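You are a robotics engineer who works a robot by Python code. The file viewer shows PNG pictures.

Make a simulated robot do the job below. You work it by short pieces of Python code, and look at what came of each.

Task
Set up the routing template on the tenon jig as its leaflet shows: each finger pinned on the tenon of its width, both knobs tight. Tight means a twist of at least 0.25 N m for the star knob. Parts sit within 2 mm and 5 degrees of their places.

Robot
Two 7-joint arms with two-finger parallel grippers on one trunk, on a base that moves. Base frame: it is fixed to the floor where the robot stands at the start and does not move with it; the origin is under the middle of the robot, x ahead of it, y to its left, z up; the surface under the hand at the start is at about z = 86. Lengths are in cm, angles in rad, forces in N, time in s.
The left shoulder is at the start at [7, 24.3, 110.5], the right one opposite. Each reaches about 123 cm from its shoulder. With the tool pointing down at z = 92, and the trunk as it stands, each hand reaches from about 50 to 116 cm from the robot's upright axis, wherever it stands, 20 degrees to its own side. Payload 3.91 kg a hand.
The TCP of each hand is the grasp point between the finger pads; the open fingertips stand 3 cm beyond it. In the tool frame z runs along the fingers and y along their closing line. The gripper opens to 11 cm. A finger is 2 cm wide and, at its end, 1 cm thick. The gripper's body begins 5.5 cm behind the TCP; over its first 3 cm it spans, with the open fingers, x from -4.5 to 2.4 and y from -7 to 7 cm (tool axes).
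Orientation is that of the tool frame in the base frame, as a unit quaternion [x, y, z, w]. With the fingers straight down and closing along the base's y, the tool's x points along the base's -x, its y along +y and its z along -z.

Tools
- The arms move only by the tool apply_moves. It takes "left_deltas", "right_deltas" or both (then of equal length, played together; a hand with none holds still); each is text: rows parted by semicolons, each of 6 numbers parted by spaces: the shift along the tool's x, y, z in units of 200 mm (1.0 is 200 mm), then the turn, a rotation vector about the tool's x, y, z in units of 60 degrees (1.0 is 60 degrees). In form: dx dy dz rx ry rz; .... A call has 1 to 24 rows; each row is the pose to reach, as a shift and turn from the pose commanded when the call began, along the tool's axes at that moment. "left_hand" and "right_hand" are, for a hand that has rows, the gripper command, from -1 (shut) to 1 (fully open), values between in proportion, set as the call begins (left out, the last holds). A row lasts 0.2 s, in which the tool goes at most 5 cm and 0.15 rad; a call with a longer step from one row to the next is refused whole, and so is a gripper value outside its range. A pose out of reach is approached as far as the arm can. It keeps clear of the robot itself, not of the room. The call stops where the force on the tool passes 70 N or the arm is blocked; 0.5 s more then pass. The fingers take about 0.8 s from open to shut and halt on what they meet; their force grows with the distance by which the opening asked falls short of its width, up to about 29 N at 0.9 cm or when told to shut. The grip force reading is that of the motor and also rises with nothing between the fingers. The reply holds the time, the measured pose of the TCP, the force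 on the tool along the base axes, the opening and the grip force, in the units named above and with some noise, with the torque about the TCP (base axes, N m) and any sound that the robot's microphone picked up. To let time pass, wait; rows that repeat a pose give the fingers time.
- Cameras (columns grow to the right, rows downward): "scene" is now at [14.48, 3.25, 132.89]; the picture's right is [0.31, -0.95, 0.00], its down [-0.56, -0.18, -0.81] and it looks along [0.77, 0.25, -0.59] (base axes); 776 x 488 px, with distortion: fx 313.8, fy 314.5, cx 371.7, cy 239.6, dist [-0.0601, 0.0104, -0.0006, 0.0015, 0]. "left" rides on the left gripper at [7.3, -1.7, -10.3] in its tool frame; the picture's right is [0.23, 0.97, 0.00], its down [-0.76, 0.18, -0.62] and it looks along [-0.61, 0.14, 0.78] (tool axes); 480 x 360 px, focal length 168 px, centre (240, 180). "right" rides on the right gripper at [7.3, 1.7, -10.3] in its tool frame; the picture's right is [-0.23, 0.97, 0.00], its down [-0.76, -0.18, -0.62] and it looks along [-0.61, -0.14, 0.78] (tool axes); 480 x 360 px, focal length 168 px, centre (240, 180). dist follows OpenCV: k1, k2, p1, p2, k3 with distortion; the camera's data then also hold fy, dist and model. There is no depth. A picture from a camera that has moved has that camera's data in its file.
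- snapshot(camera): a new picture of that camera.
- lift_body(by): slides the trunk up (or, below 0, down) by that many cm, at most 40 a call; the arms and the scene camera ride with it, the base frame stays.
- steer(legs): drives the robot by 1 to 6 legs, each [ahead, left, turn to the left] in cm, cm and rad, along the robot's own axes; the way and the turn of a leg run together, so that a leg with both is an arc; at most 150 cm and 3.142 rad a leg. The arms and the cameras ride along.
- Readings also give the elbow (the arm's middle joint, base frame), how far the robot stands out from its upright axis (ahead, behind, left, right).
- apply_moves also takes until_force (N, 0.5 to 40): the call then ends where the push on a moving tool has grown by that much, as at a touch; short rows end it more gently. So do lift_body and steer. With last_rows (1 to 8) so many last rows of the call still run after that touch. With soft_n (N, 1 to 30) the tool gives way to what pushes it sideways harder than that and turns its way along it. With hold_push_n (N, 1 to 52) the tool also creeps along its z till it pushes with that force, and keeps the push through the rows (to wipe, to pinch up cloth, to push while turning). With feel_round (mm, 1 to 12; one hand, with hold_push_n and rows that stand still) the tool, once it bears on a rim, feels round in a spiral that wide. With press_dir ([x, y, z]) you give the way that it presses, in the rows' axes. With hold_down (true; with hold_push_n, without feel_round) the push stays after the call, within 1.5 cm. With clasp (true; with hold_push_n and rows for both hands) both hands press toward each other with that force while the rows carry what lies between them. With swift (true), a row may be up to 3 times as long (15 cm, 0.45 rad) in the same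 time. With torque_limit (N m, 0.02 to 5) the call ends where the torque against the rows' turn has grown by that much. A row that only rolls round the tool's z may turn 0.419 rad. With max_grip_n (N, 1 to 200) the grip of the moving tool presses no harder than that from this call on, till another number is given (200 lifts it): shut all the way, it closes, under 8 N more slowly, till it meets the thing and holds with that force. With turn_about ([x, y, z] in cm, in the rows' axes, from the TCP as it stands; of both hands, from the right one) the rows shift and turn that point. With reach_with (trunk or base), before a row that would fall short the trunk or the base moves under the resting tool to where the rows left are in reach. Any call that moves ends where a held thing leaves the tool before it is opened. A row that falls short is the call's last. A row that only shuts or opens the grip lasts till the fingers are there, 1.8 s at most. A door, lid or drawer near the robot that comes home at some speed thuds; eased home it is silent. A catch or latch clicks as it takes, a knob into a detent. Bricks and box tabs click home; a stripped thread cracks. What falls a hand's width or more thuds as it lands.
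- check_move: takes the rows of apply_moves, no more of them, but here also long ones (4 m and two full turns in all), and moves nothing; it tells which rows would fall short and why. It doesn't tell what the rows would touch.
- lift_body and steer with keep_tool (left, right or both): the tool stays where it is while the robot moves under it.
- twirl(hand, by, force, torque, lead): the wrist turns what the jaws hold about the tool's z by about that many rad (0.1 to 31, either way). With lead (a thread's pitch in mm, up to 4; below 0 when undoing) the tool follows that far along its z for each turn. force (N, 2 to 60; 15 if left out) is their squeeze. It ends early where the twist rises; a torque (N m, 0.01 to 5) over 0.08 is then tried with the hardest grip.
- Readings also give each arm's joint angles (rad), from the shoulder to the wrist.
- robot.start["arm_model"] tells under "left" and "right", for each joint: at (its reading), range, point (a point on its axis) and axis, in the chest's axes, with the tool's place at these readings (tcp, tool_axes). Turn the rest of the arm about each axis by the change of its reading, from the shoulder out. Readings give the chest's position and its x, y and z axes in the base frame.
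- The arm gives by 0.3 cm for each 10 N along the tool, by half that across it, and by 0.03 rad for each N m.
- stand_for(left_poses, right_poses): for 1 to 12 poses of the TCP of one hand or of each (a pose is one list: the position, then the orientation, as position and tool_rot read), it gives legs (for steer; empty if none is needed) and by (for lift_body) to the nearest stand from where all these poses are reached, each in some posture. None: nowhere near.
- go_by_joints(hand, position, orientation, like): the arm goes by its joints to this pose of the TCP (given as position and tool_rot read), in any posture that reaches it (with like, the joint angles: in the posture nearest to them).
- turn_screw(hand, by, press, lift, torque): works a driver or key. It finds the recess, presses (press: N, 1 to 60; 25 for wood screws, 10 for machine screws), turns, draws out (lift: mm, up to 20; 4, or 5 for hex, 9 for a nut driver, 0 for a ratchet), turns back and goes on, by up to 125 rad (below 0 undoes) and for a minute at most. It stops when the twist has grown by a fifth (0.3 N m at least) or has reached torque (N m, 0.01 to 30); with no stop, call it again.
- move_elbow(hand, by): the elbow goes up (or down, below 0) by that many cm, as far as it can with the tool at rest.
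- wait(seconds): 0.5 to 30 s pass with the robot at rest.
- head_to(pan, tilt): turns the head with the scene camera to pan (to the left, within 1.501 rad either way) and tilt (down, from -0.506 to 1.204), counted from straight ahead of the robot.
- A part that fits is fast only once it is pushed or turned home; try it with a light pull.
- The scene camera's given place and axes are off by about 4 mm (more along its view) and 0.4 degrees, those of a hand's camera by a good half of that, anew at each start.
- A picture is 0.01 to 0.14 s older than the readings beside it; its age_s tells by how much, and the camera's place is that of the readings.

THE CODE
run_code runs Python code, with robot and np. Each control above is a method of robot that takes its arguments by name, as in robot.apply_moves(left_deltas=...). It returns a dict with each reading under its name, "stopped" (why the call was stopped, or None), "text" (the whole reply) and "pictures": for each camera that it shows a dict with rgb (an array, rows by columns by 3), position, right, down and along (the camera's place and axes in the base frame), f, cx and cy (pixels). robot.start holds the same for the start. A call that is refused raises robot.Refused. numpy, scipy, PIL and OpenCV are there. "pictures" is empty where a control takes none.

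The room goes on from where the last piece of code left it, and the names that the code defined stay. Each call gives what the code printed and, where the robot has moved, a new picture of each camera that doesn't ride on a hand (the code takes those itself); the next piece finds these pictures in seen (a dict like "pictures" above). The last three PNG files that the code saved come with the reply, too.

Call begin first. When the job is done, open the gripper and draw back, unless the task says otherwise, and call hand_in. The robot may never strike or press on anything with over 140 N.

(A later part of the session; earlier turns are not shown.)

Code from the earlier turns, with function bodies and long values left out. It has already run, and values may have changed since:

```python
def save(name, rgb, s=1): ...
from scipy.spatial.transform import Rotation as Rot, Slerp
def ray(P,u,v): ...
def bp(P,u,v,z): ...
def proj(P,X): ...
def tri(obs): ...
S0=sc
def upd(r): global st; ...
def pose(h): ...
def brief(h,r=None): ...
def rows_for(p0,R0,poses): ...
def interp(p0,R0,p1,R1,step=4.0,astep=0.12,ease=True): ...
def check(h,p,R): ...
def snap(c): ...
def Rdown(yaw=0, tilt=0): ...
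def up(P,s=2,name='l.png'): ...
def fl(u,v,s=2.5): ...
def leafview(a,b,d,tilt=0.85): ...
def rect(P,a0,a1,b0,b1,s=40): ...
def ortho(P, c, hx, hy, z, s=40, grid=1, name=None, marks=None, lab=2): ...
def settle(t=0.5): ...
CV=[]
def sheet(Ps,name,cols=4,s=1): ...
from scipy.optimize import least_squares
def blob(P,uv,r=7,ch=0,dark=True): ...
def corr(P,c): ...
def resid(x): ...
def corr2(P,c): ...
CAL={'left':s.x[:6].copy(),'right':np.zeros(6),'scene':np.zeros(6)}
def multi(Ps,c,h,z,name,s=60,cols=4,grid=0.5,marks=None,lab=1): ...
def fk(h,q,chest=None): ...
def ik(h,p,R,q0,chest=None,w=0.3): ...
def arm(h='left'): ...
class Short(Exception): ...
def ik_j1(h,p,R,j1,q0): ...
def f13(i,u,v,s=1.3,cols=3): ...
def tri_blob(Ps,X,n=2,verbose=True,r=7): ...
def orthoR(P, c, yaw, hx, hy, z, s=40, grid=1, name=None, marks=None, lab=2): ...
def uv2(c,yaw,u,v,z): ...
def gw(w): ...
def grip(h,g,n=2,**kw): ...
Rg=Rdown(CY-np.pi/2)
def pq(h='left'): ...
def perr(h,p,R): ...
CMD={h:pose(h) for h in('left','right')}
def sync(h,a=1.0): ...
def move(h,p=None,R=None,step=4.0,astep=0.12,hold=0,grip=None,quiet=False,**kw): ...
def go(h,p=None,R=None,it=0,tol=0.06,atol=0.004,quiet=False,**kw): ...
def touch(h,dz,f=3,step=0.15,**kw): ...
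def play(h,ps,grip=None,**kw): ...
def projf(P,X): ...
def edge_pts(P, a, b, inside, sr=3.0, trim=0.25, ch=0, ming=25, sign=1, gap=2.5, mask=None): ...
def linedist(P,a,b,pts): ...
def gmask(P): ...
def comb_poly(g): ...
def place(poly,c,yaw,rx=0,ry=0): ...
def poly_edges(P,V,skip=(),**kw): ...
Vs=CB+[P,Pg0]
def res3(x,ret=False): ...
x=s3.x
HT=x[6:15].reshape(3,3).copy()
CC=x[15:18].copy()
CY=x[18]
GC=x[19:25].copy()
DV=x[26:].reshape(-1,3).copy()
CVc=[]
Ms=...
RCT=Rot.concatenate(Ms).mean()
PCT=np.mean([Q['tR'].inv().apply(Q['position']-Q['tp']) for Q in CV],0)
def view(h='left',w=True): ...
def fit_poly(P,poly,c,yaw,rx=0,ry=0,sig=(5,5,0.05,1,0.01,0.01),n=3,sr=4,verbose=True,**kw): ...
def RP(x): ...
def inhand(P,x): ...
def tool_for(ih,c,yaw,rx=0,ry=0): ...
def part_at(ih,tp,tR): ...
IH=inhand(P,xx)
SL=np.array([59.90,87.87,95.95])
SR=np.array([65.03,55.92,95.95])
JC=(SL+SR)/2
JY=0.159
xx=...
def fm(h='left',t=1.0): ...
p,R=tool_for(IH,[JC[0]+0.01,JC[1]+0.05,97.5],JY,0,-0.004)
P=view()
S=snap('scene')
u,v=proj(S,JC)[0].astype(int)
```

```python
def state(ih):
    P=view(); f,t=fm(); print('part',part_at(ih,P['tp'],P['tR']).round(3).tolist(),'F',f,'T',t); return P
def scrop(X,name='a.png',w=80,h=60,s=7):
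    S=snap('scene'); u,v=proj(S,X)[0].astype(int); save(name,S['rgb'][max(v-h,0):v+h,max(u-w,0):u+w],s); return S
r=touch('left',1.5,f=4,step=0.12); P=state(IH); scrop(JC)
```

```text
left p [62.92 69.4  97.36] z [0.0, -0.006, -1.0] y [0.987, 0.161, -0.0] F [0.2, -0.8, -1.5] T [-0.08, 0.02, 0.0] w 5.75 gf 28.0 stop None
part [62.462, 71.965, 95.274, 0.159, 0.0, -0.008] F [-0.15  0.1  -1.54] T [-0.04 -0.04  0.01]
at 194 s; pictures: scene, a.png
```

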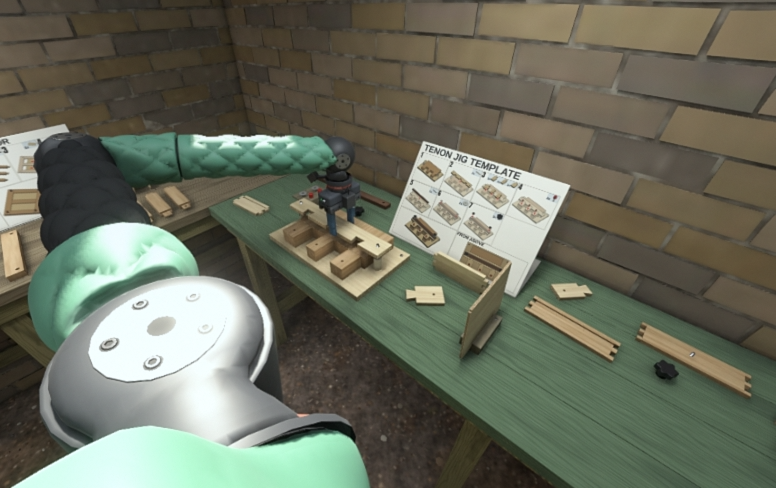

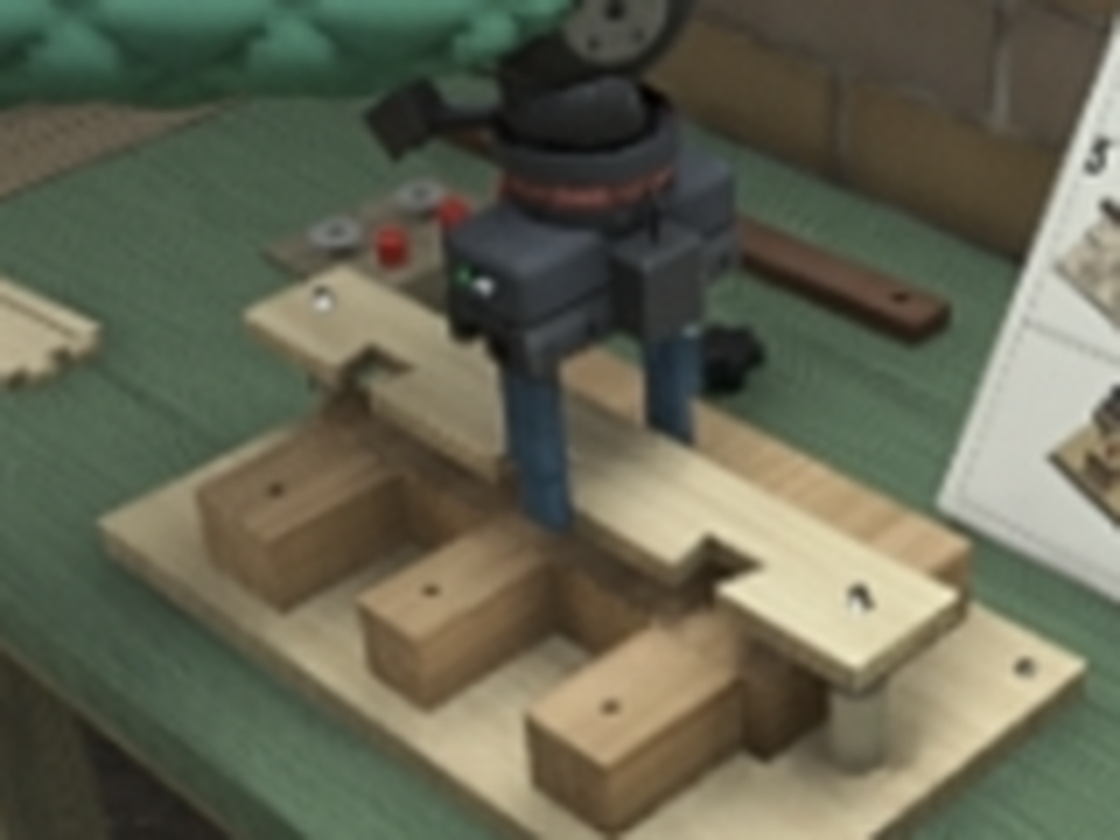

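```python
r=touch('left',2.9,f=5,step=0.15); P=state(IH); scrop(JC)
```

```text
left p [62.89 69.36 95.09] z [-0.001, -0.004, -1.0] y [0.987, 0.161, -0.002] F [-1.6, 1.2, -0.6] T [-0.09, -0.01, -0.01] w 5.75 gf 30.0 stop stopped in row 19 (left hand): the force on the tool changed by as much as was asked; the commanded pose now lies on the row's line, as far along as the tool got
part [62.515, 71.923, 92.88, 0.158, 0.002, -0.009] F [-0.36  1.21 -0.75] T [0.03 0.01 0.  ]
at 200 s; pictures: scene, a.png
```

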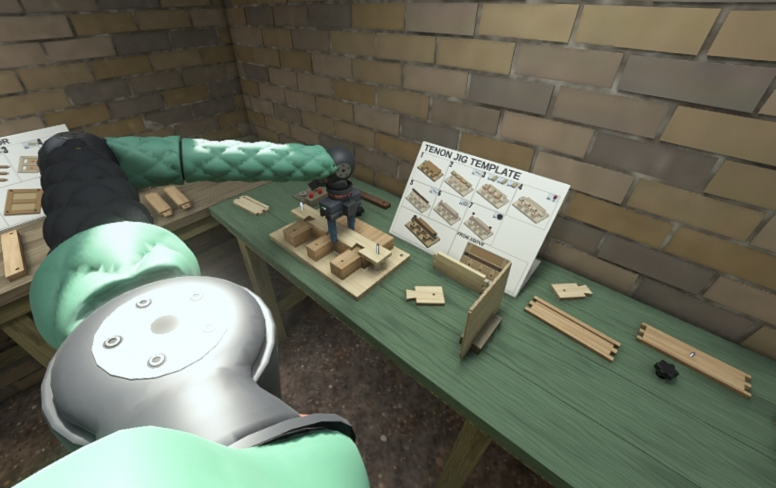

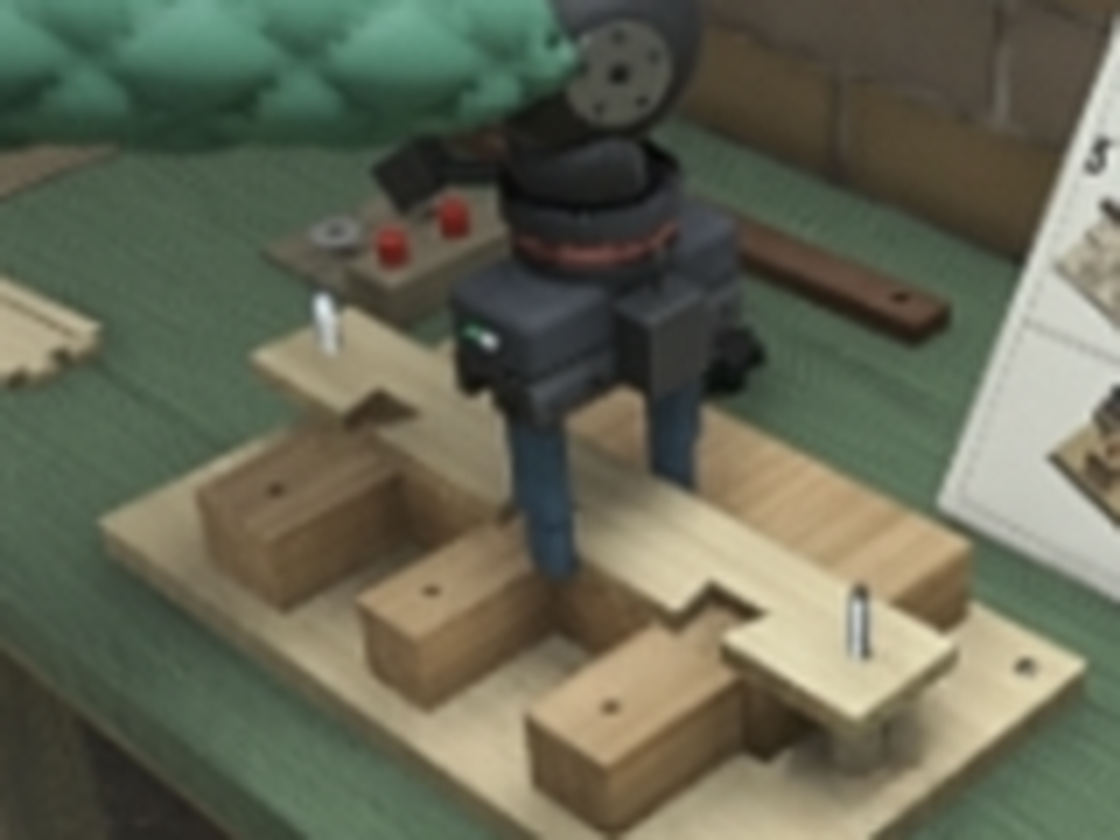

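```python
grip('left',gw(7.5),3)
p,R=CMD['left']; go('left',p+[0,0,9],R,step=1.5)
go('left',[60,72,104],Rdown(JY)); J3=view(w=False); arm()
go('left',[66,44,106],Rdown(JY)); F1a=view(w=False); arm()
orthoR(J3,JC,JY,11,19,92.9,42,lab=1,name='a.png'); ortho(F1a,(69,42),8,8,87.15,50,lab=1,name='b.png'); up(F1a,2,'c.png')
```

```text
left p [62.89 69.34 95.09] z [-0.001, -0.004, -1.0] y [0.987, 0.161, -0.002] F [-0.3, 0.4, 0.0] T [0.0, 0.01, -0.02] w 7.54 gf 0.0 stop None
at [ 62.75  69.34 103.93] err [-0.21 -0.08 -0.16] [ 1. -3.  1.] F [-0.47, -0.16, -0.17] w 7.54
at [ 59.98  72.06 103.74] err [-0.02  0.06 -0.26] [ 0.  0. -1.] F [0.23, -0.01, 0.3] w 7.54
[ 1.36  1.83 -1.43  2.01  1.59 -1.49  0.34] elbow [9.95, 77.66, 126.82] chest [13.37, 0.03, 123.94]
at [ 65.93  43.98 105.75] err [-0.07 -0.02 -0.25] [ 2.  0. -3.] F [-0.05, -0.04, -0.08] w 7.54
[ 1.34  1.48 -1.31  2.3   1.57 -1.61  0.97] elbow [28.45, 78.05, 123.27] chest [13.44, -0.09, 124.01]
at 210 s; pictures: scene, a.png, b.png, c.png
```

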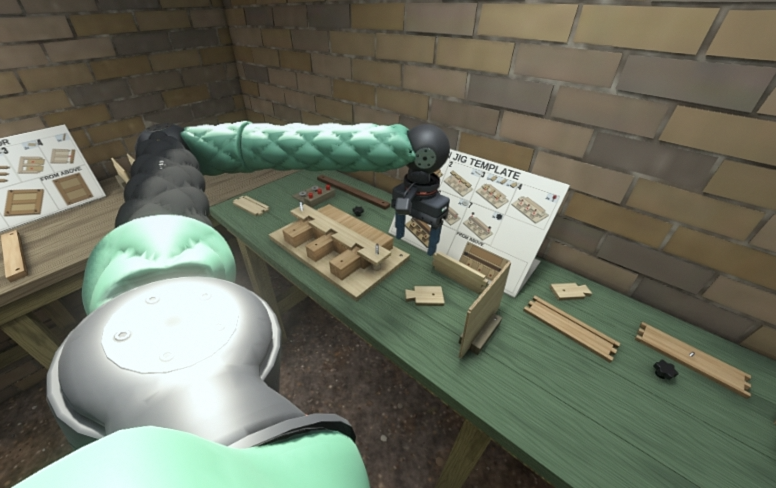

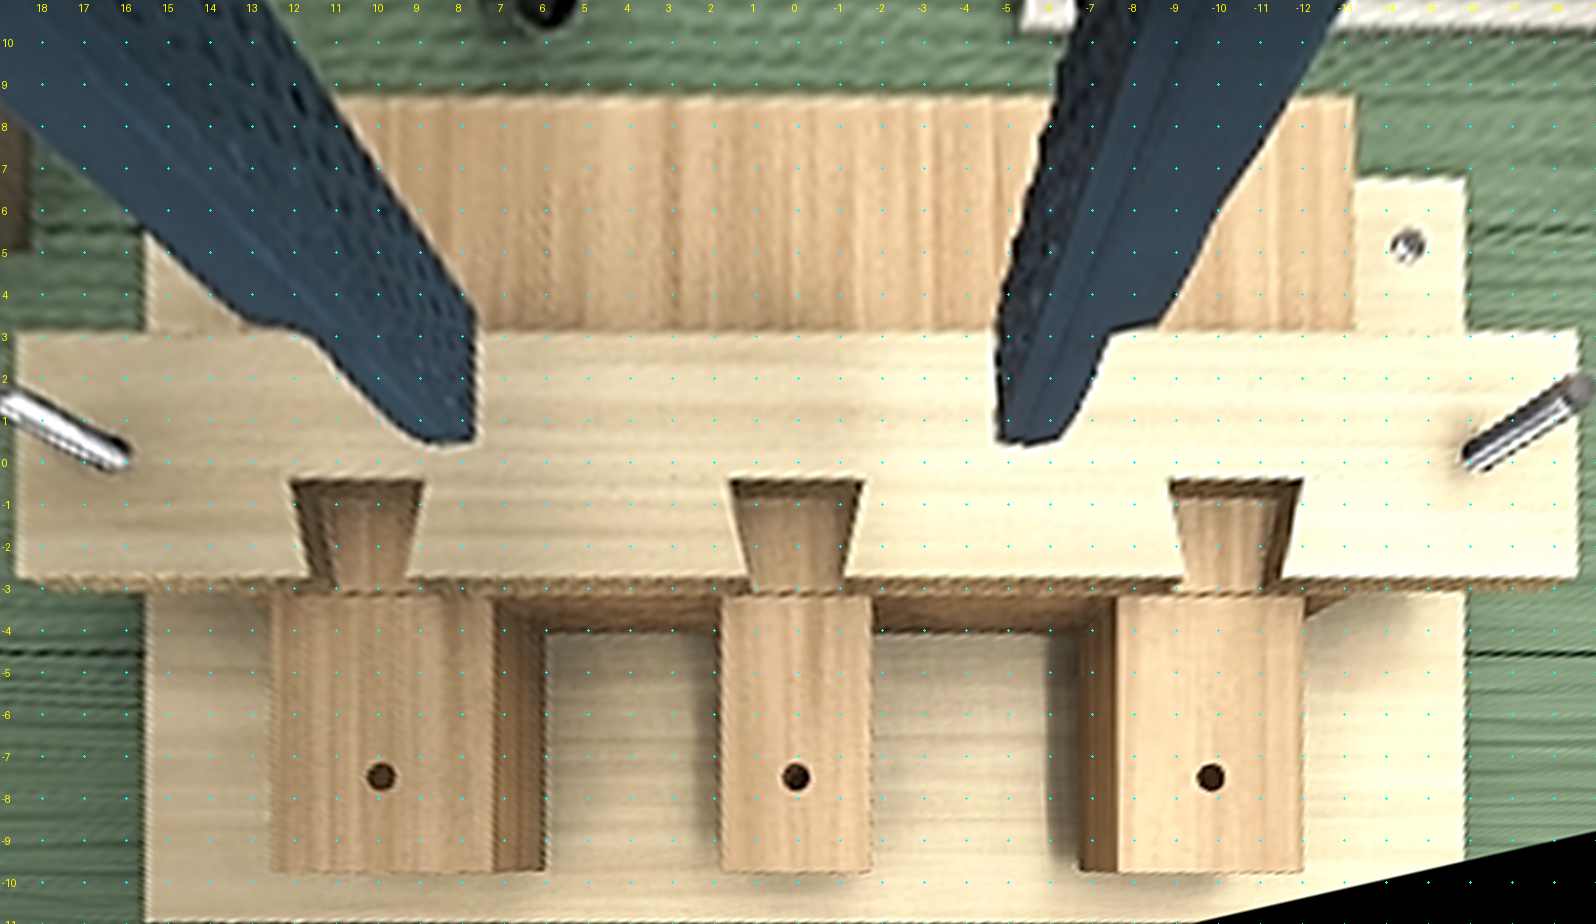

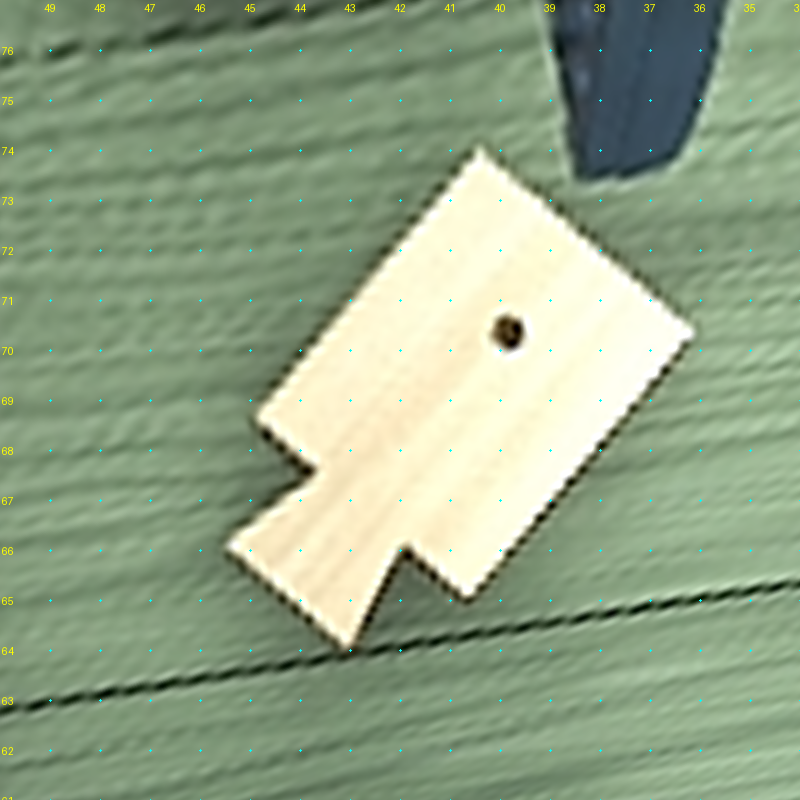

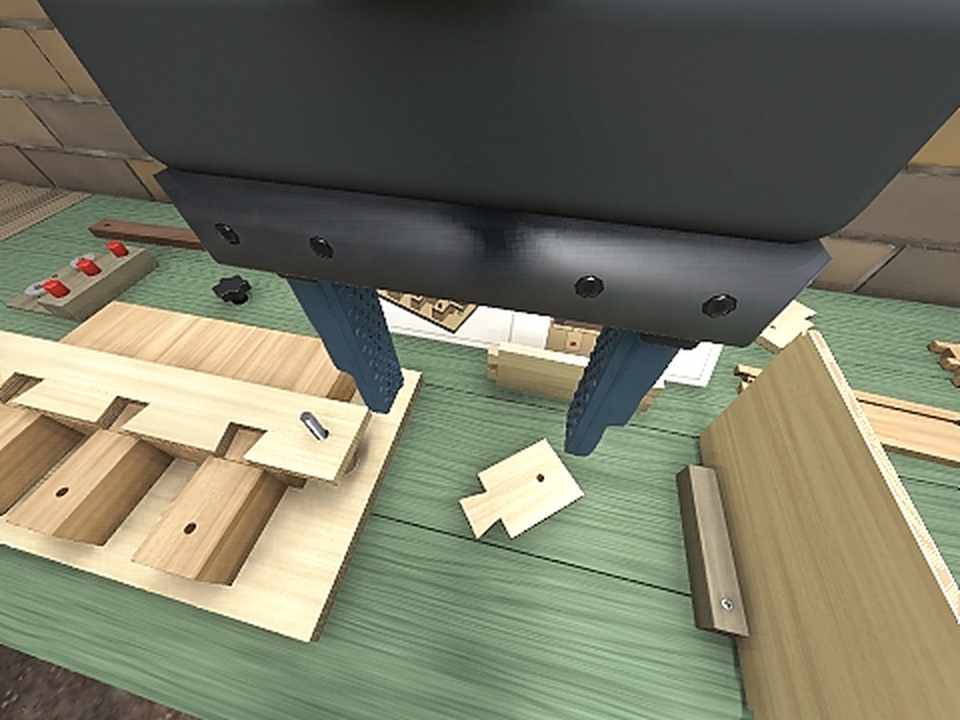

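```python
S2=seen['scene']
print('panel far top',tri([(S0,356,176),(F1a,*fl(810,332,2)),(S2,508,261)]))
print('panel near top',tri([(S0,337,214),(S2,470,312)]))
print('low panel top',tri([(S0,289,201),(F1a,*fl(497,347,2)),(S2,437,252)]))
go('left',[68,43,102],Rdown(-0.7)); F1b=view(w=False)
go('left',[68,43,102],Rdown(1.0)); F1c=view(w=False); arm()
Hh=tri_blob([F1a,F1b,F1c],np.array([70.4,39.85,87.15]))
def fing_poly(w,g):
    # origin at hole; u toward the tongue. g: back, shoulder, tip, neck half, tip half
    bk,sh,tp,nk,th=g
    return np.array([(tp,th),(tp,-th),(sh,-nk),(sh,-w),(-bk,-w),(-bk,w),(sh,w),(sh,nk)])
GF=np.array([2.4,4.5,6.8,1.1,1.55])
def fit_finger(Ps,Hh,yaw,w,G,freeG=True,sr=4):
    x0=np.r_[Hh,yaw,w,G,np.zeros(3*len(Ps))]; xx=x0.copy()
    for it in range(2):
        Es=[poly_edges(P,place(fing_poly(xx[4],xx[5:10]),xx[:3],xx[3]),sr=sr if it==0 else 2) for P in Ps]
        Bs=[blob(P,proj(P,xx[:3])[0],9) for P in Ps]
        def f(x):
            V=place(fing_poly(x[4],x[5:10]),x[:3],x[3]); o=[x[10:]/0.04,[(x[2]-Hh[2])/0.03],(x[5:10]-G)/(1 if freeG else 0.005)]
            for k,(P,E,b) in enumerate(zip(Ps,Es,Bs)):
                Q=dict(P); Q['position']=P['position']+x[10+3*k:13+3*k]
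                o+=[linedist(Q,V[i],V[(i+1)%8],p)/(0.15*np.sqrt(len(p)/2)) for i,p in E]
                if b is not None: o.append((projf(Q,x[:3])[0]-b[0])/0.15)
            return np.concatenate(o)
        s=least_squares(f,xx,loss='soft_l1',x_scale='jac'); xx=s.x
    print('hole',xx[:3].round(3).tolist(),'yaw',xx[3].round(4),'width',(2*xx[4]).round(2),'G',xx[5:10],'cost',round(2*s.cost,1),len(s.fun))
    return xx[:3],xx[3],xx[4],xx[5:10]
Hh[2]=87.15
FH,FYaw,FW,GF=fit_finger([F1a,F1b,F1c],Hh,2.44,2.75,GF)
save('a.png',np.hstack([np.array(orthoR(P,FH,FYaw,8,4,87.15,60,lab=1,marks=fing_poly(FW,GF).tolist())) for P in (F1a,F1b,F1c)]))
```

```text
panel far top (array([ 79.1 ,  28.04, 101.19]), [array([-0.7, -0.6]), array([ 0.9, -0.9]), array([0.9, 0.4])])
panel near top (array([ 60.2 ,  24.48, 102.2 ]), [array([ 1., -0.]), array([-1. , -0.4])])
low panel top (array([79.26, 47.52, 91.12]), [array([ 0.7, -0.7]), array([ 1.2, -0.6]), array([0. , 0.3])])
at [ 68.05  42.99 101.79] err [ 0.05 -0.01 -0.21] [ 6.  4. -0.] F [-0.34, -0.05, -0.08] w 7.54
at [ 68.03  42.99 101.82] err [ 0.03 -0.01 -0.18] [-1.  6. -7.] F [0.05, 0.25, 0.33] w 7.54
[ 1.27  1.43 -1.32  2.26  1.51 -1.56  1.82] elbow [30.9, 77.26, 122.06] chest [13.44, -0.11, 124.41]
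[70.18 39.88 87.59] 3 [[ 0.2  0.2  0.3]
 [ 0.1  0.3 -0.5]]
hole [70.32, 39.831, 87.158] yaw 2.4384 width 5.6 G [2.41 4.57 6.89 1.1  1.61] cost 21.8 261
at 218 s; pictures: scene, a.png
```

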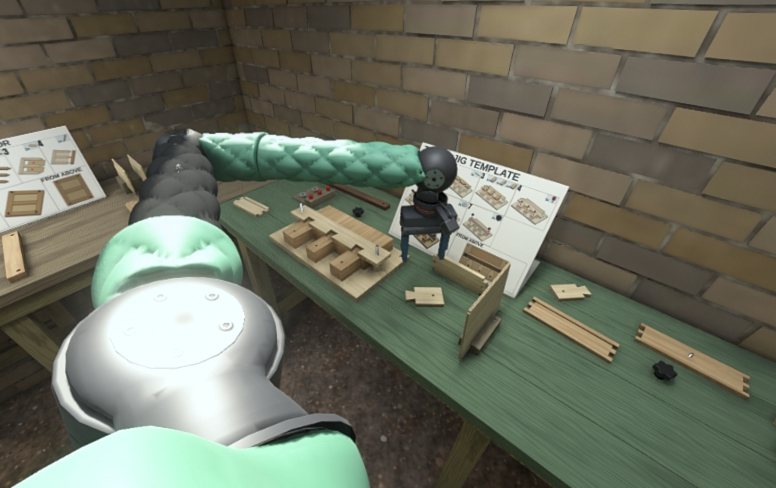

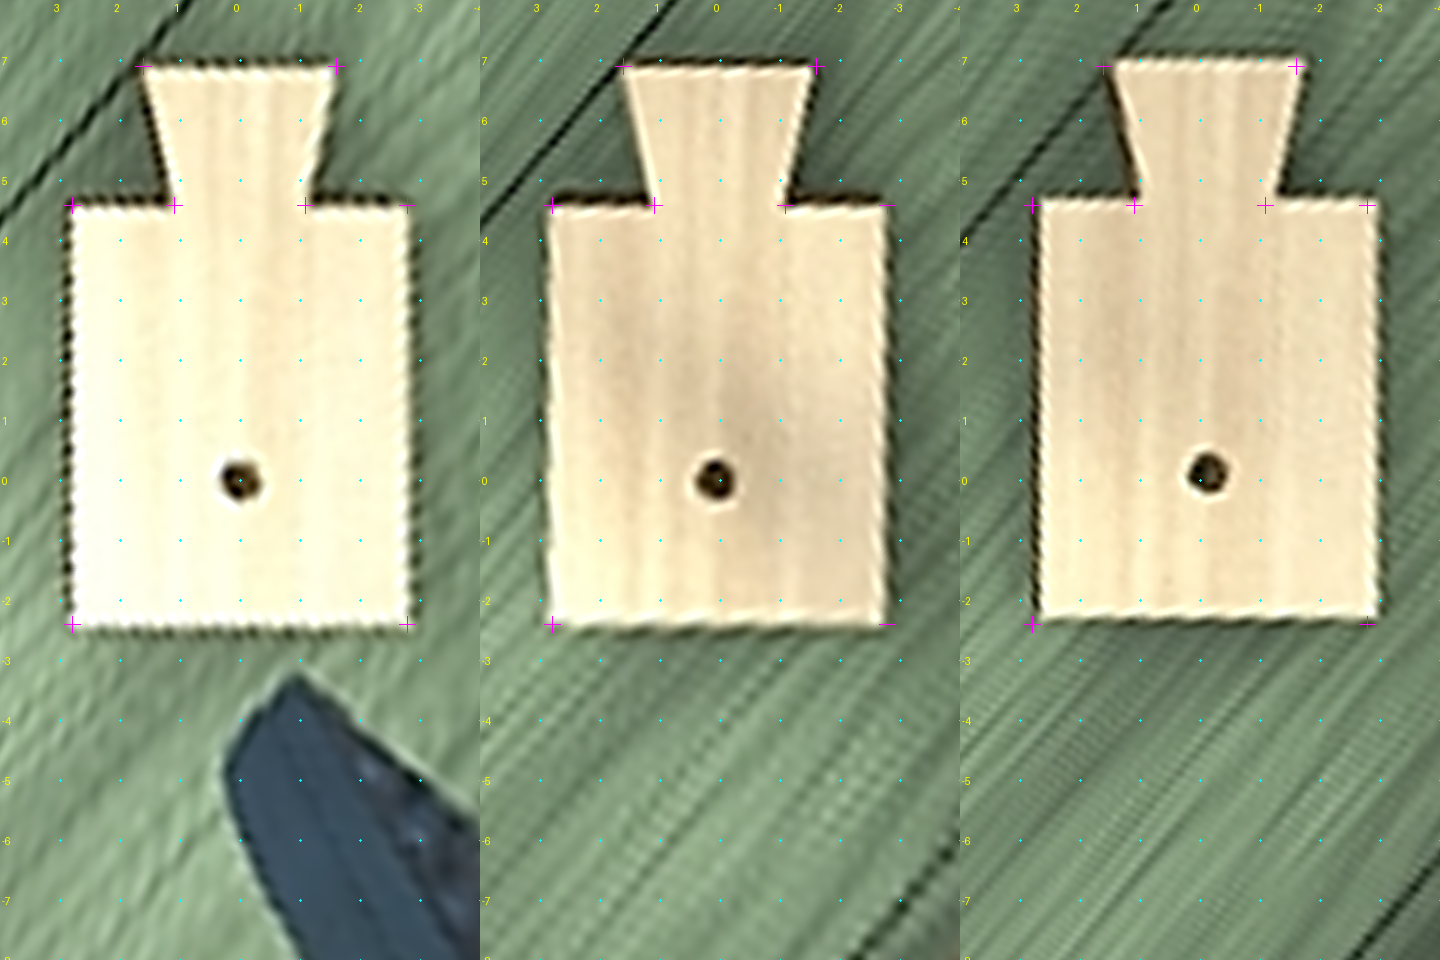

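```python
def settle(t=1.0): return upd(robot.wait(seconds=t))
def elbow(by):
    r=upd(robot.move_elbow(hand='left',by=by)); arm(); return r
go('left',[68.4,41.4,104],Rdown(1.4))
elbow(25); print(perr('left',*CMD['left']))
pg=uv2(FH,FYaw,2.4,0,89.15); Rg=Rdown(FYaw)
check('left',pg,Rg)
```

```text
at [ 68.25  41.34 103.76] err [-0.15 -0.06 -0.24] [ 6.  2. -3.] F [-0.28, -0.13, -0.13] w 7.54
[ 2.42  1.3  -2.54  2.27  1.63 -1.33  2.25] elbow [33.35, 75.88, 134.42] chest [13.43, -0.14, 124.12]
(array([-0.13, -0.09, -0.23]), array([ 6.,  2., -3.]))
every row is in reach
at 223 s; pictures: scene
```

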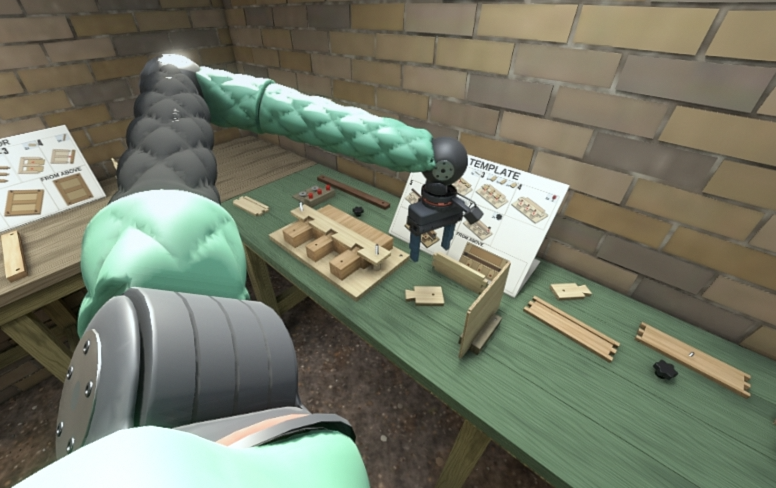

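```python
elbow(-9)
def pick(p,R,w_open,z0=100,it=1,**kw):
    go('left',[p[0],p[1],z0],R,grip=gw(w_open),quiet=True)
    go('left',[p[0],p[1],p[2]+2.0],R,step=2,it=it)
    r=move('left',p,R,step=0.4,until_force=8,quiet=True)
    if r['stopped']: print(r['text']); raise Short('touched on the way down')
    settle(0.5); grip('left',-1,3,**kw)
pg=uv2(FH,FYaw,2.0,0,89.2); Rg=Rdown(FYaw-np.pi)
go('left',[pg[0],pg[1],102],Rg); arm()
pick(pg,Rg,7.6,z0=98)
go('left',pg+[0,0,1.5],Rg,step=0.7)
R2=Rdown(FYaw-np.pi-1.6)
go('left',pg+[0,0,1.5],R2); arm()
touch('left',2.0,f=4,step=0.2)
grip('left',gw(7.6),3)
go('left',[pg[0],pg[1],99],R2,step=2)
FYaw2=FYaw-1.6; FH2=uv2(pg,FYaw2,-2.0,0,87.15)
go('left',[pg[0],pg[1],99],Rdown(FYaw2)); arm(); P=view(w=False)
FH,FYaw,_,_=fit_finger([P],FH2,FYaw2,FW,GF,freeG=False,sr=5); up(P,2,'a.png')
```

```text
[ 2.05  1.38 -2.11  2.27  1.59 -1.46  2.26] elbow [32.71, 76.64, 128.61] chest [13.47, 0.01, 123.94]
at [ 68.71  41.18 101.75] err [-0.08  0.06 -0.25] [4. 5. 1.] F [-0.1, 0.21, -0.07] w 7.54
[ 2.02  1.37 -2.12  2.26  1.57 -1.43  0.17] elbow [33.63, 76.59, 128.18] chest [13.51, -0.11, 123.7]
at [68.82 41.2  91.28] err [0.03 0.08 0.08] [ 2.  6. -1.] F [0.18, 0.23, 0.2] w 7.54
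clock: 238.0
left_position: [68.84, 41.12, 90.21]
left_tool_rot: [0.344, 0.939, -0.001, -0.002]
left_contact_force: [0.9, 0.7, 0.7]
left_wrist_torque: [0.0, 0.01, 0.0]
left_gripper_width: 7.54
left_gripper_force: 0.0
left_joint angles: [1.798, 1.332, -2.143, 2.217, 1.396, -1.253, 0.195]
left_elbow: [36.08, 76.1, 125.72]
right_position: [54.88, -58.04, 131.72]
right_tool_rot: [0.002, 1.0, 0.001, 0.0]
right_contact_force: [-0.1, 0.3, -0.3]
right_wrist_torque: [-0.03, -0.01, 0.0]
right_gripper_width: 11.0
right_gripper_force: 0.1
right_joint angles: [1.178, 1.763, -0.618, 2.169, -1.166, 1.977, -2.611]
right_elbow: [13.36, -77.96, 129.85]
left joints allow a turn about the tool's z of: [3.142, -2.793]
trunk travel left (down, up): [-68.3, 25.7]
robot x, y, heading: [13.05, -0.09, -0.004]
stands out: [62.2, 27.0, 85.0, 86.6]
chest position: [13.58, -0.21, 123.66]
chest axes: [[1.0, -0.0017, -0.005], [0.0017, 1.0, 0.0006], [0.005, -0.0006, 1.0]]
head pan, tilt: [0.899, 0.651]
stopped in row 5 (left hand): the force on the tool changed by as much as was asked; the commanded pose now lies on the row's line, as far along as the tool got
Traceback (most recent call last):
  File "code38", line 11, in <module>
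    pick(pg,Rg,7.6,z0=98)
    ~~~~^^^^^^^^^^^^^^^^^
  File "code38", line 7, in pick
    if r['stopped']: print(r['text']); raise Short('touched on the way down')
                                       ^^^^^^^^^^^^^^^^^^^^^^^^^^^^^^^^^^^^^^
Short: touched on the way down
at 238 s; pictures: scene
```

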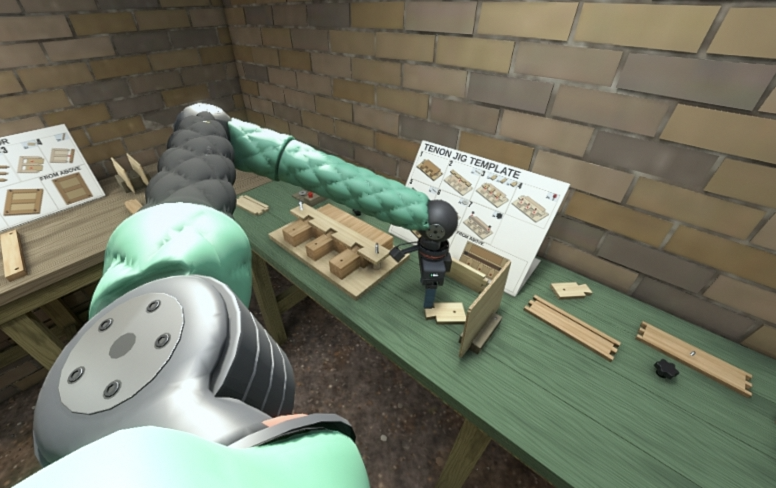

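```python
print(pg,FH,FYaw,CMD['left'][0],Rg.apply([0,1,0]))
P=view(); up(P,2,'a.png'); S=scrop([68,40,87],'b.png')
print(bp(S,456,312,87.15),bp(S,428,312,87.15))
```

```text
[68.79 41.12 89.2 ] [70.32 39.83 87.16] 2.4384238565032583 [68.79 41.12 90.21] [0.65 0.76 0.  ]
[69.85 32.29 87.15] [64.67 36.52 87.15]
at 239 s; pictures: scene, a.png, b.png
```

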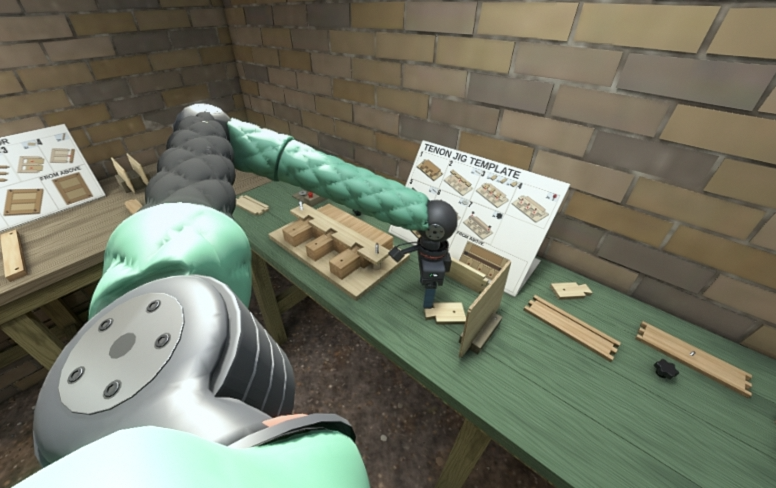

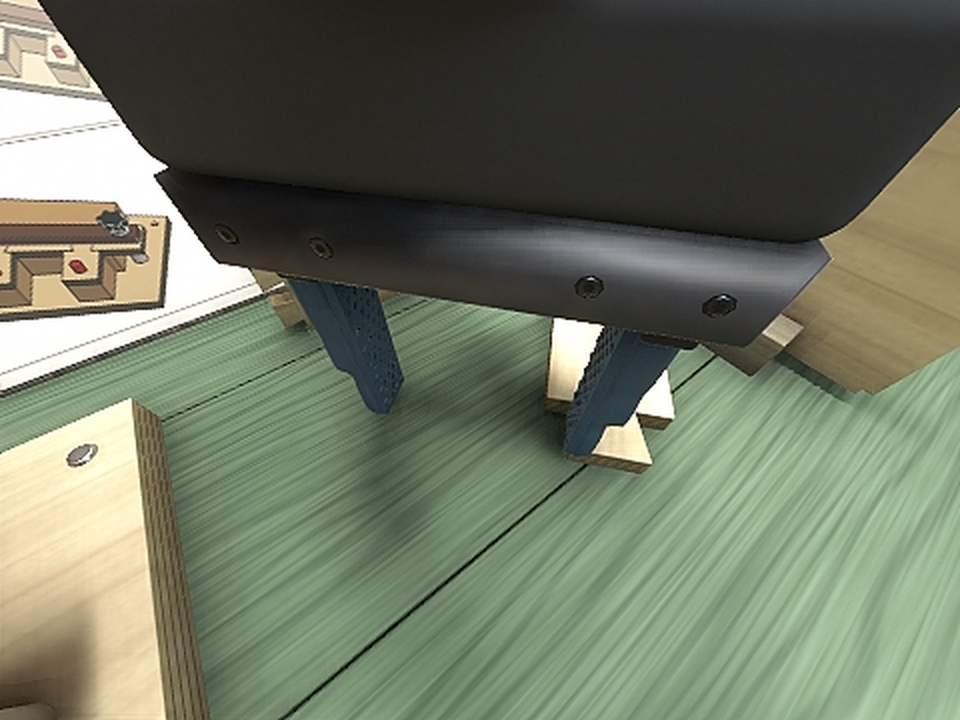

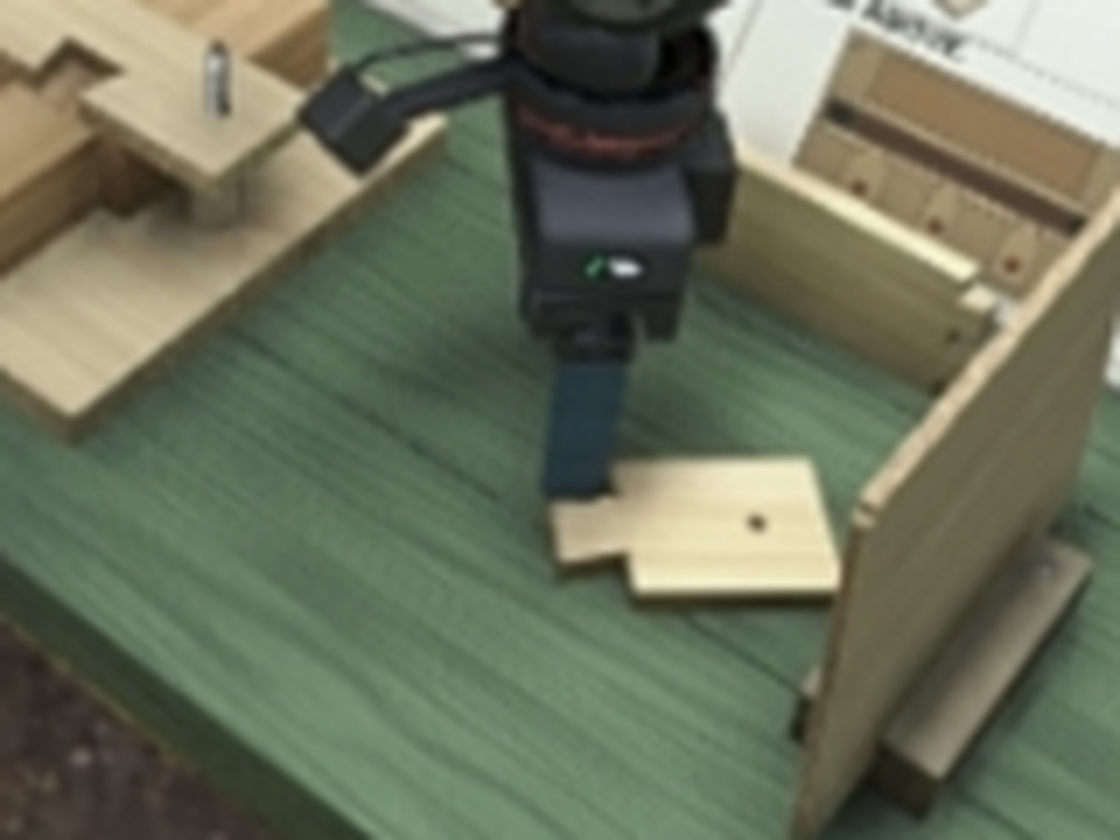

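```python
p,R=CMD['left']; go('left',[p[0],p[1],97],R,step=1.5); Pa=view(w=False)
go('left',[66,40,107],Rdown(-0.3)); Pb=view(w=False)
go('left',[67,33,110],Rdown(0.17)); Pc=view(w=False)
FH,FYaw,_,_=fit_finger([Pa,Pb],np.array([69.85,32.3,87.15]),2.44,FW,GF,freeG=False,sr=6)
ortho(Pb,(70,34),12,12,87.15,40,name='a.png'); ortho(Pc,(70,28),14,10,101.8,40,name='b.png'); up(Pc,2,'c.png')
```

```text
at [68.73 41.07 96.93] err [-0.06 -0.05 -0.07] [-2.  1. -1.] F [0.12, 0.19, 0.05] w 7.54
at [ 65.92  39.96 106.98] err [-0.08 -0.04 -0.02] [ 2. -2. -3.] F [-0.13, -0.1, 0.3] w 7.54
at [ 66.81  33.06 109.99] err [-0.19  0.06 -0.01] [2. 2. 0.] F [-0.01, -0.19, 0.1] w 7.54
hole [69.888, 32.826, 87.147] yaw 2.4666 width 5.6 G [2.41 4.58 6.89 1.1  1.61] cost 21.3 143
at 246 s; pictures: scene, a.png, b.png, c.png
```

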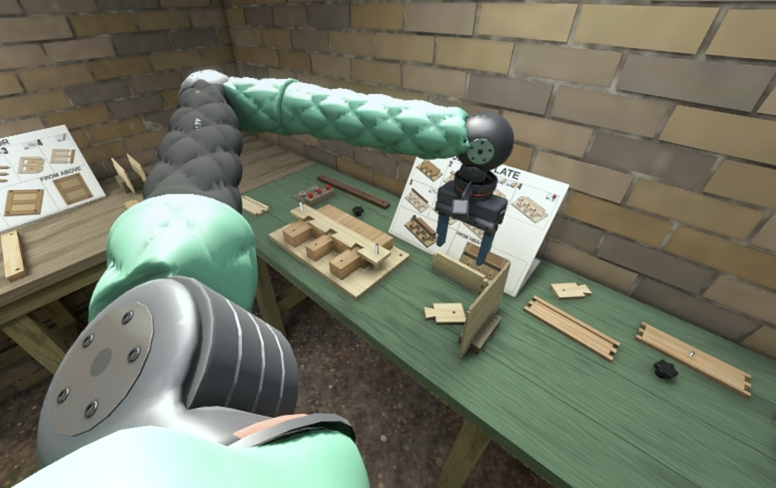

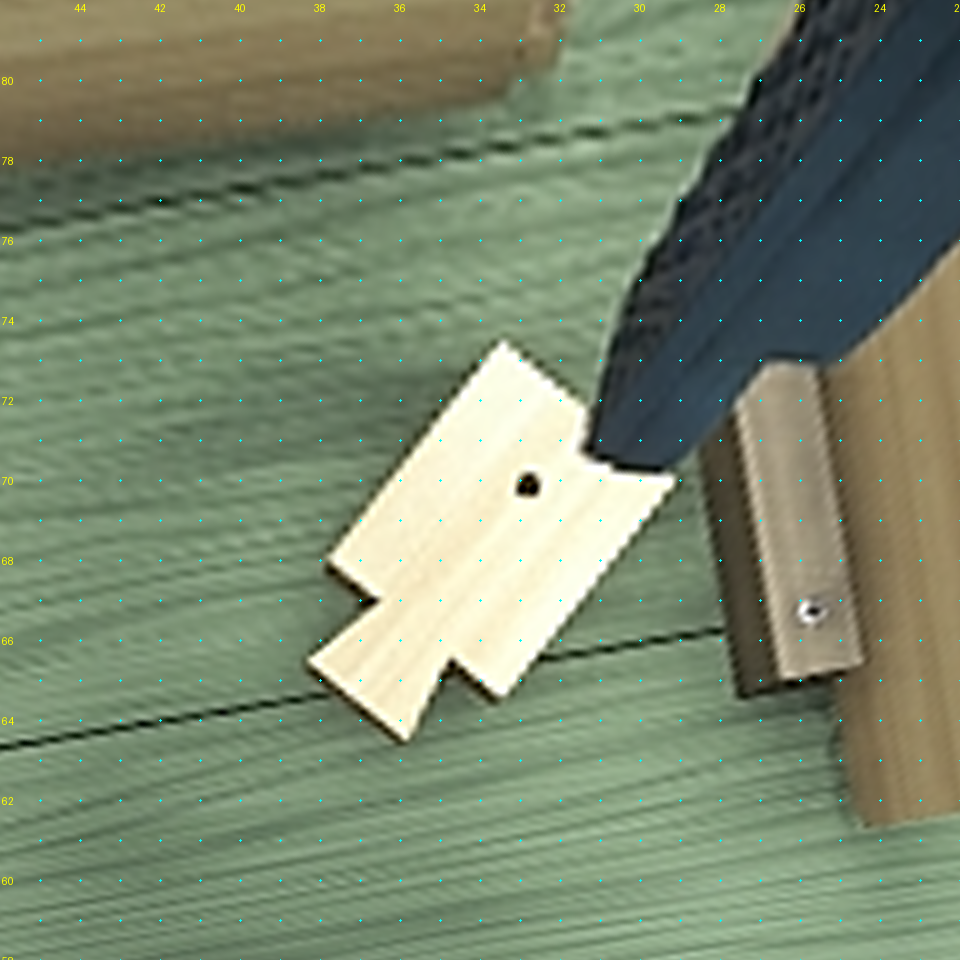

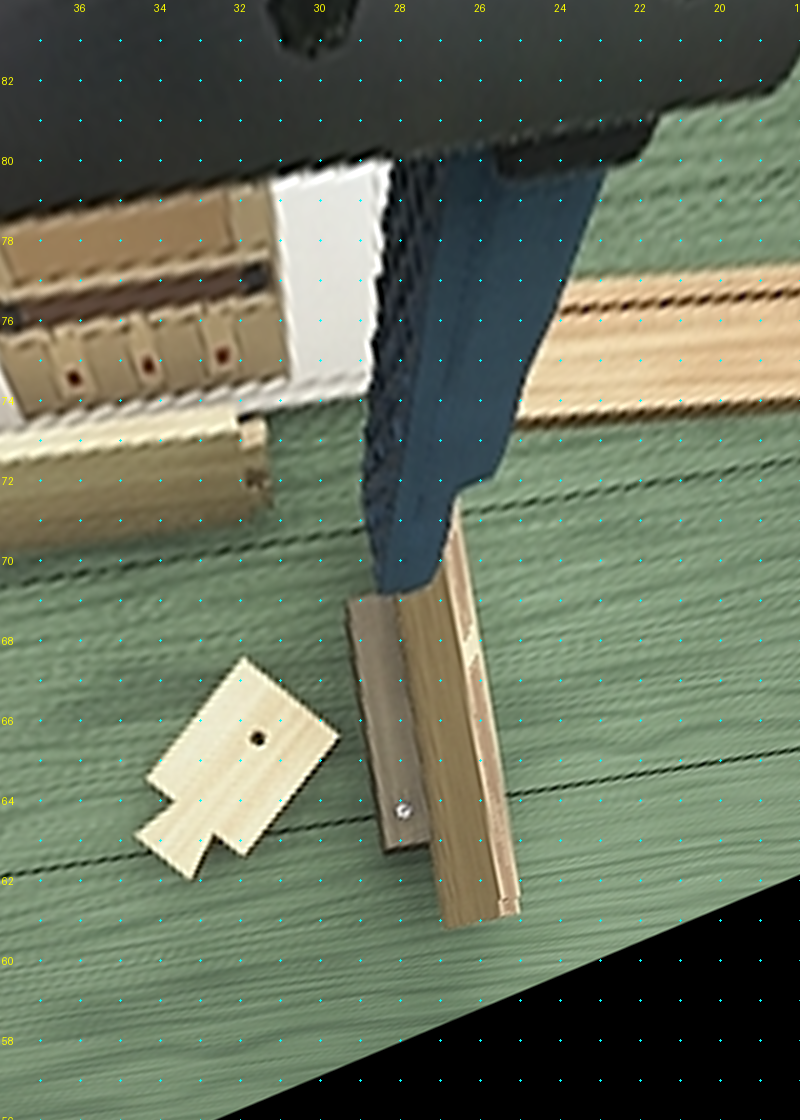

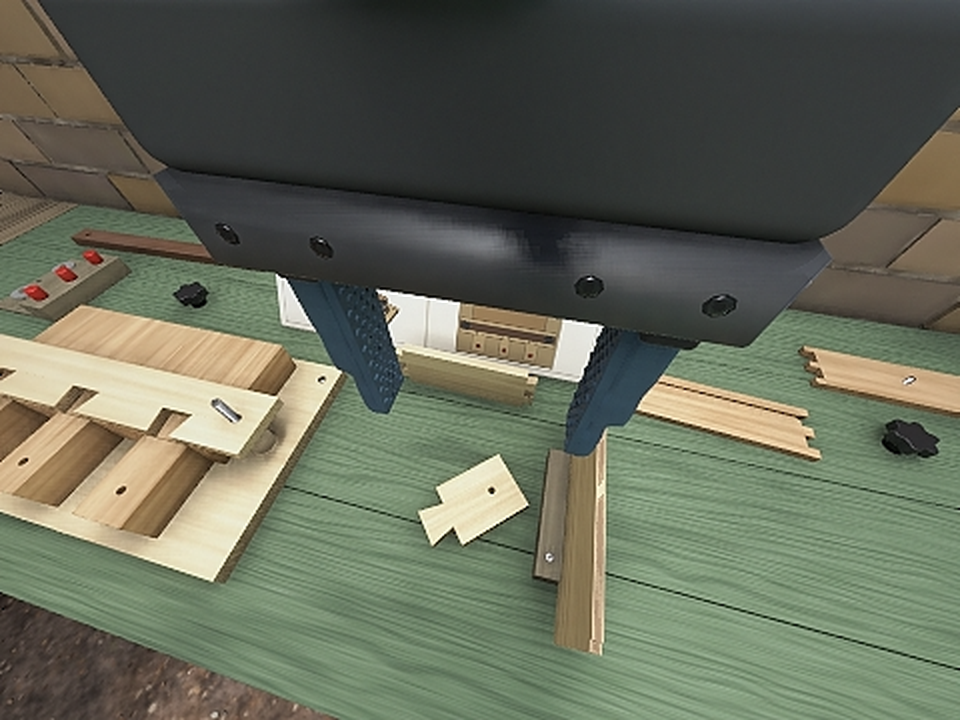

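```python
Rg=Rdown(FYaw-np.pi,0.3); tip=uv2(FH,FYaw,3.2,0,86.45); pg=tip-Rg.apply([0,0,2.97]); print(pg)
go('left',[pg[0],pg[1]+3,108],Rg,grip=gw(7.6))
go('left',pg+[0,2,8],Rg,step=2); 
go('left',pg+[0,0,2.2],Rg,step=1,until_force=8); P=view(w=False); arm()
_=fit_finger([P],FH,FYaw,FW,GF,freeG=False,sr=6); up(P,2,'a.png'); scrop([68,35,92],'b.png')
```

```text
[66.7  35.37 89.29]
at [ 66.47  38.38 107.91] err [-0.23  0.01 -0.09] [ 1. -0.  1.] F [-0.16, -0.02, 0.19] w 7.54
at [66.59 37.28 97.11] err [-0.11 -0.09 -0.18] [ 1. -0.  1.] F [0.1, 0.02, 0.07] w 7.54
at [66.62 35.35 91.29] err [-0.08 -0.02 -0.2 ] [ 1. -0.  1.] F [-0.24, 0.08, 0.19] w 7.54
[ 1.71  1.4  -2.07  2.36  1.21 -1.01  0.36] elbow [32.37, 77.13, 124.19] chest [13.47, -0.04, 124.22]
hole [69.832, 32.859, 87.146] yaw 2.4645 width 5.58 G [2.41 4.58 6.89 1.09 1.61] cost 8.1 118
at 257 s; pictures: scene, a.png, b.png
```

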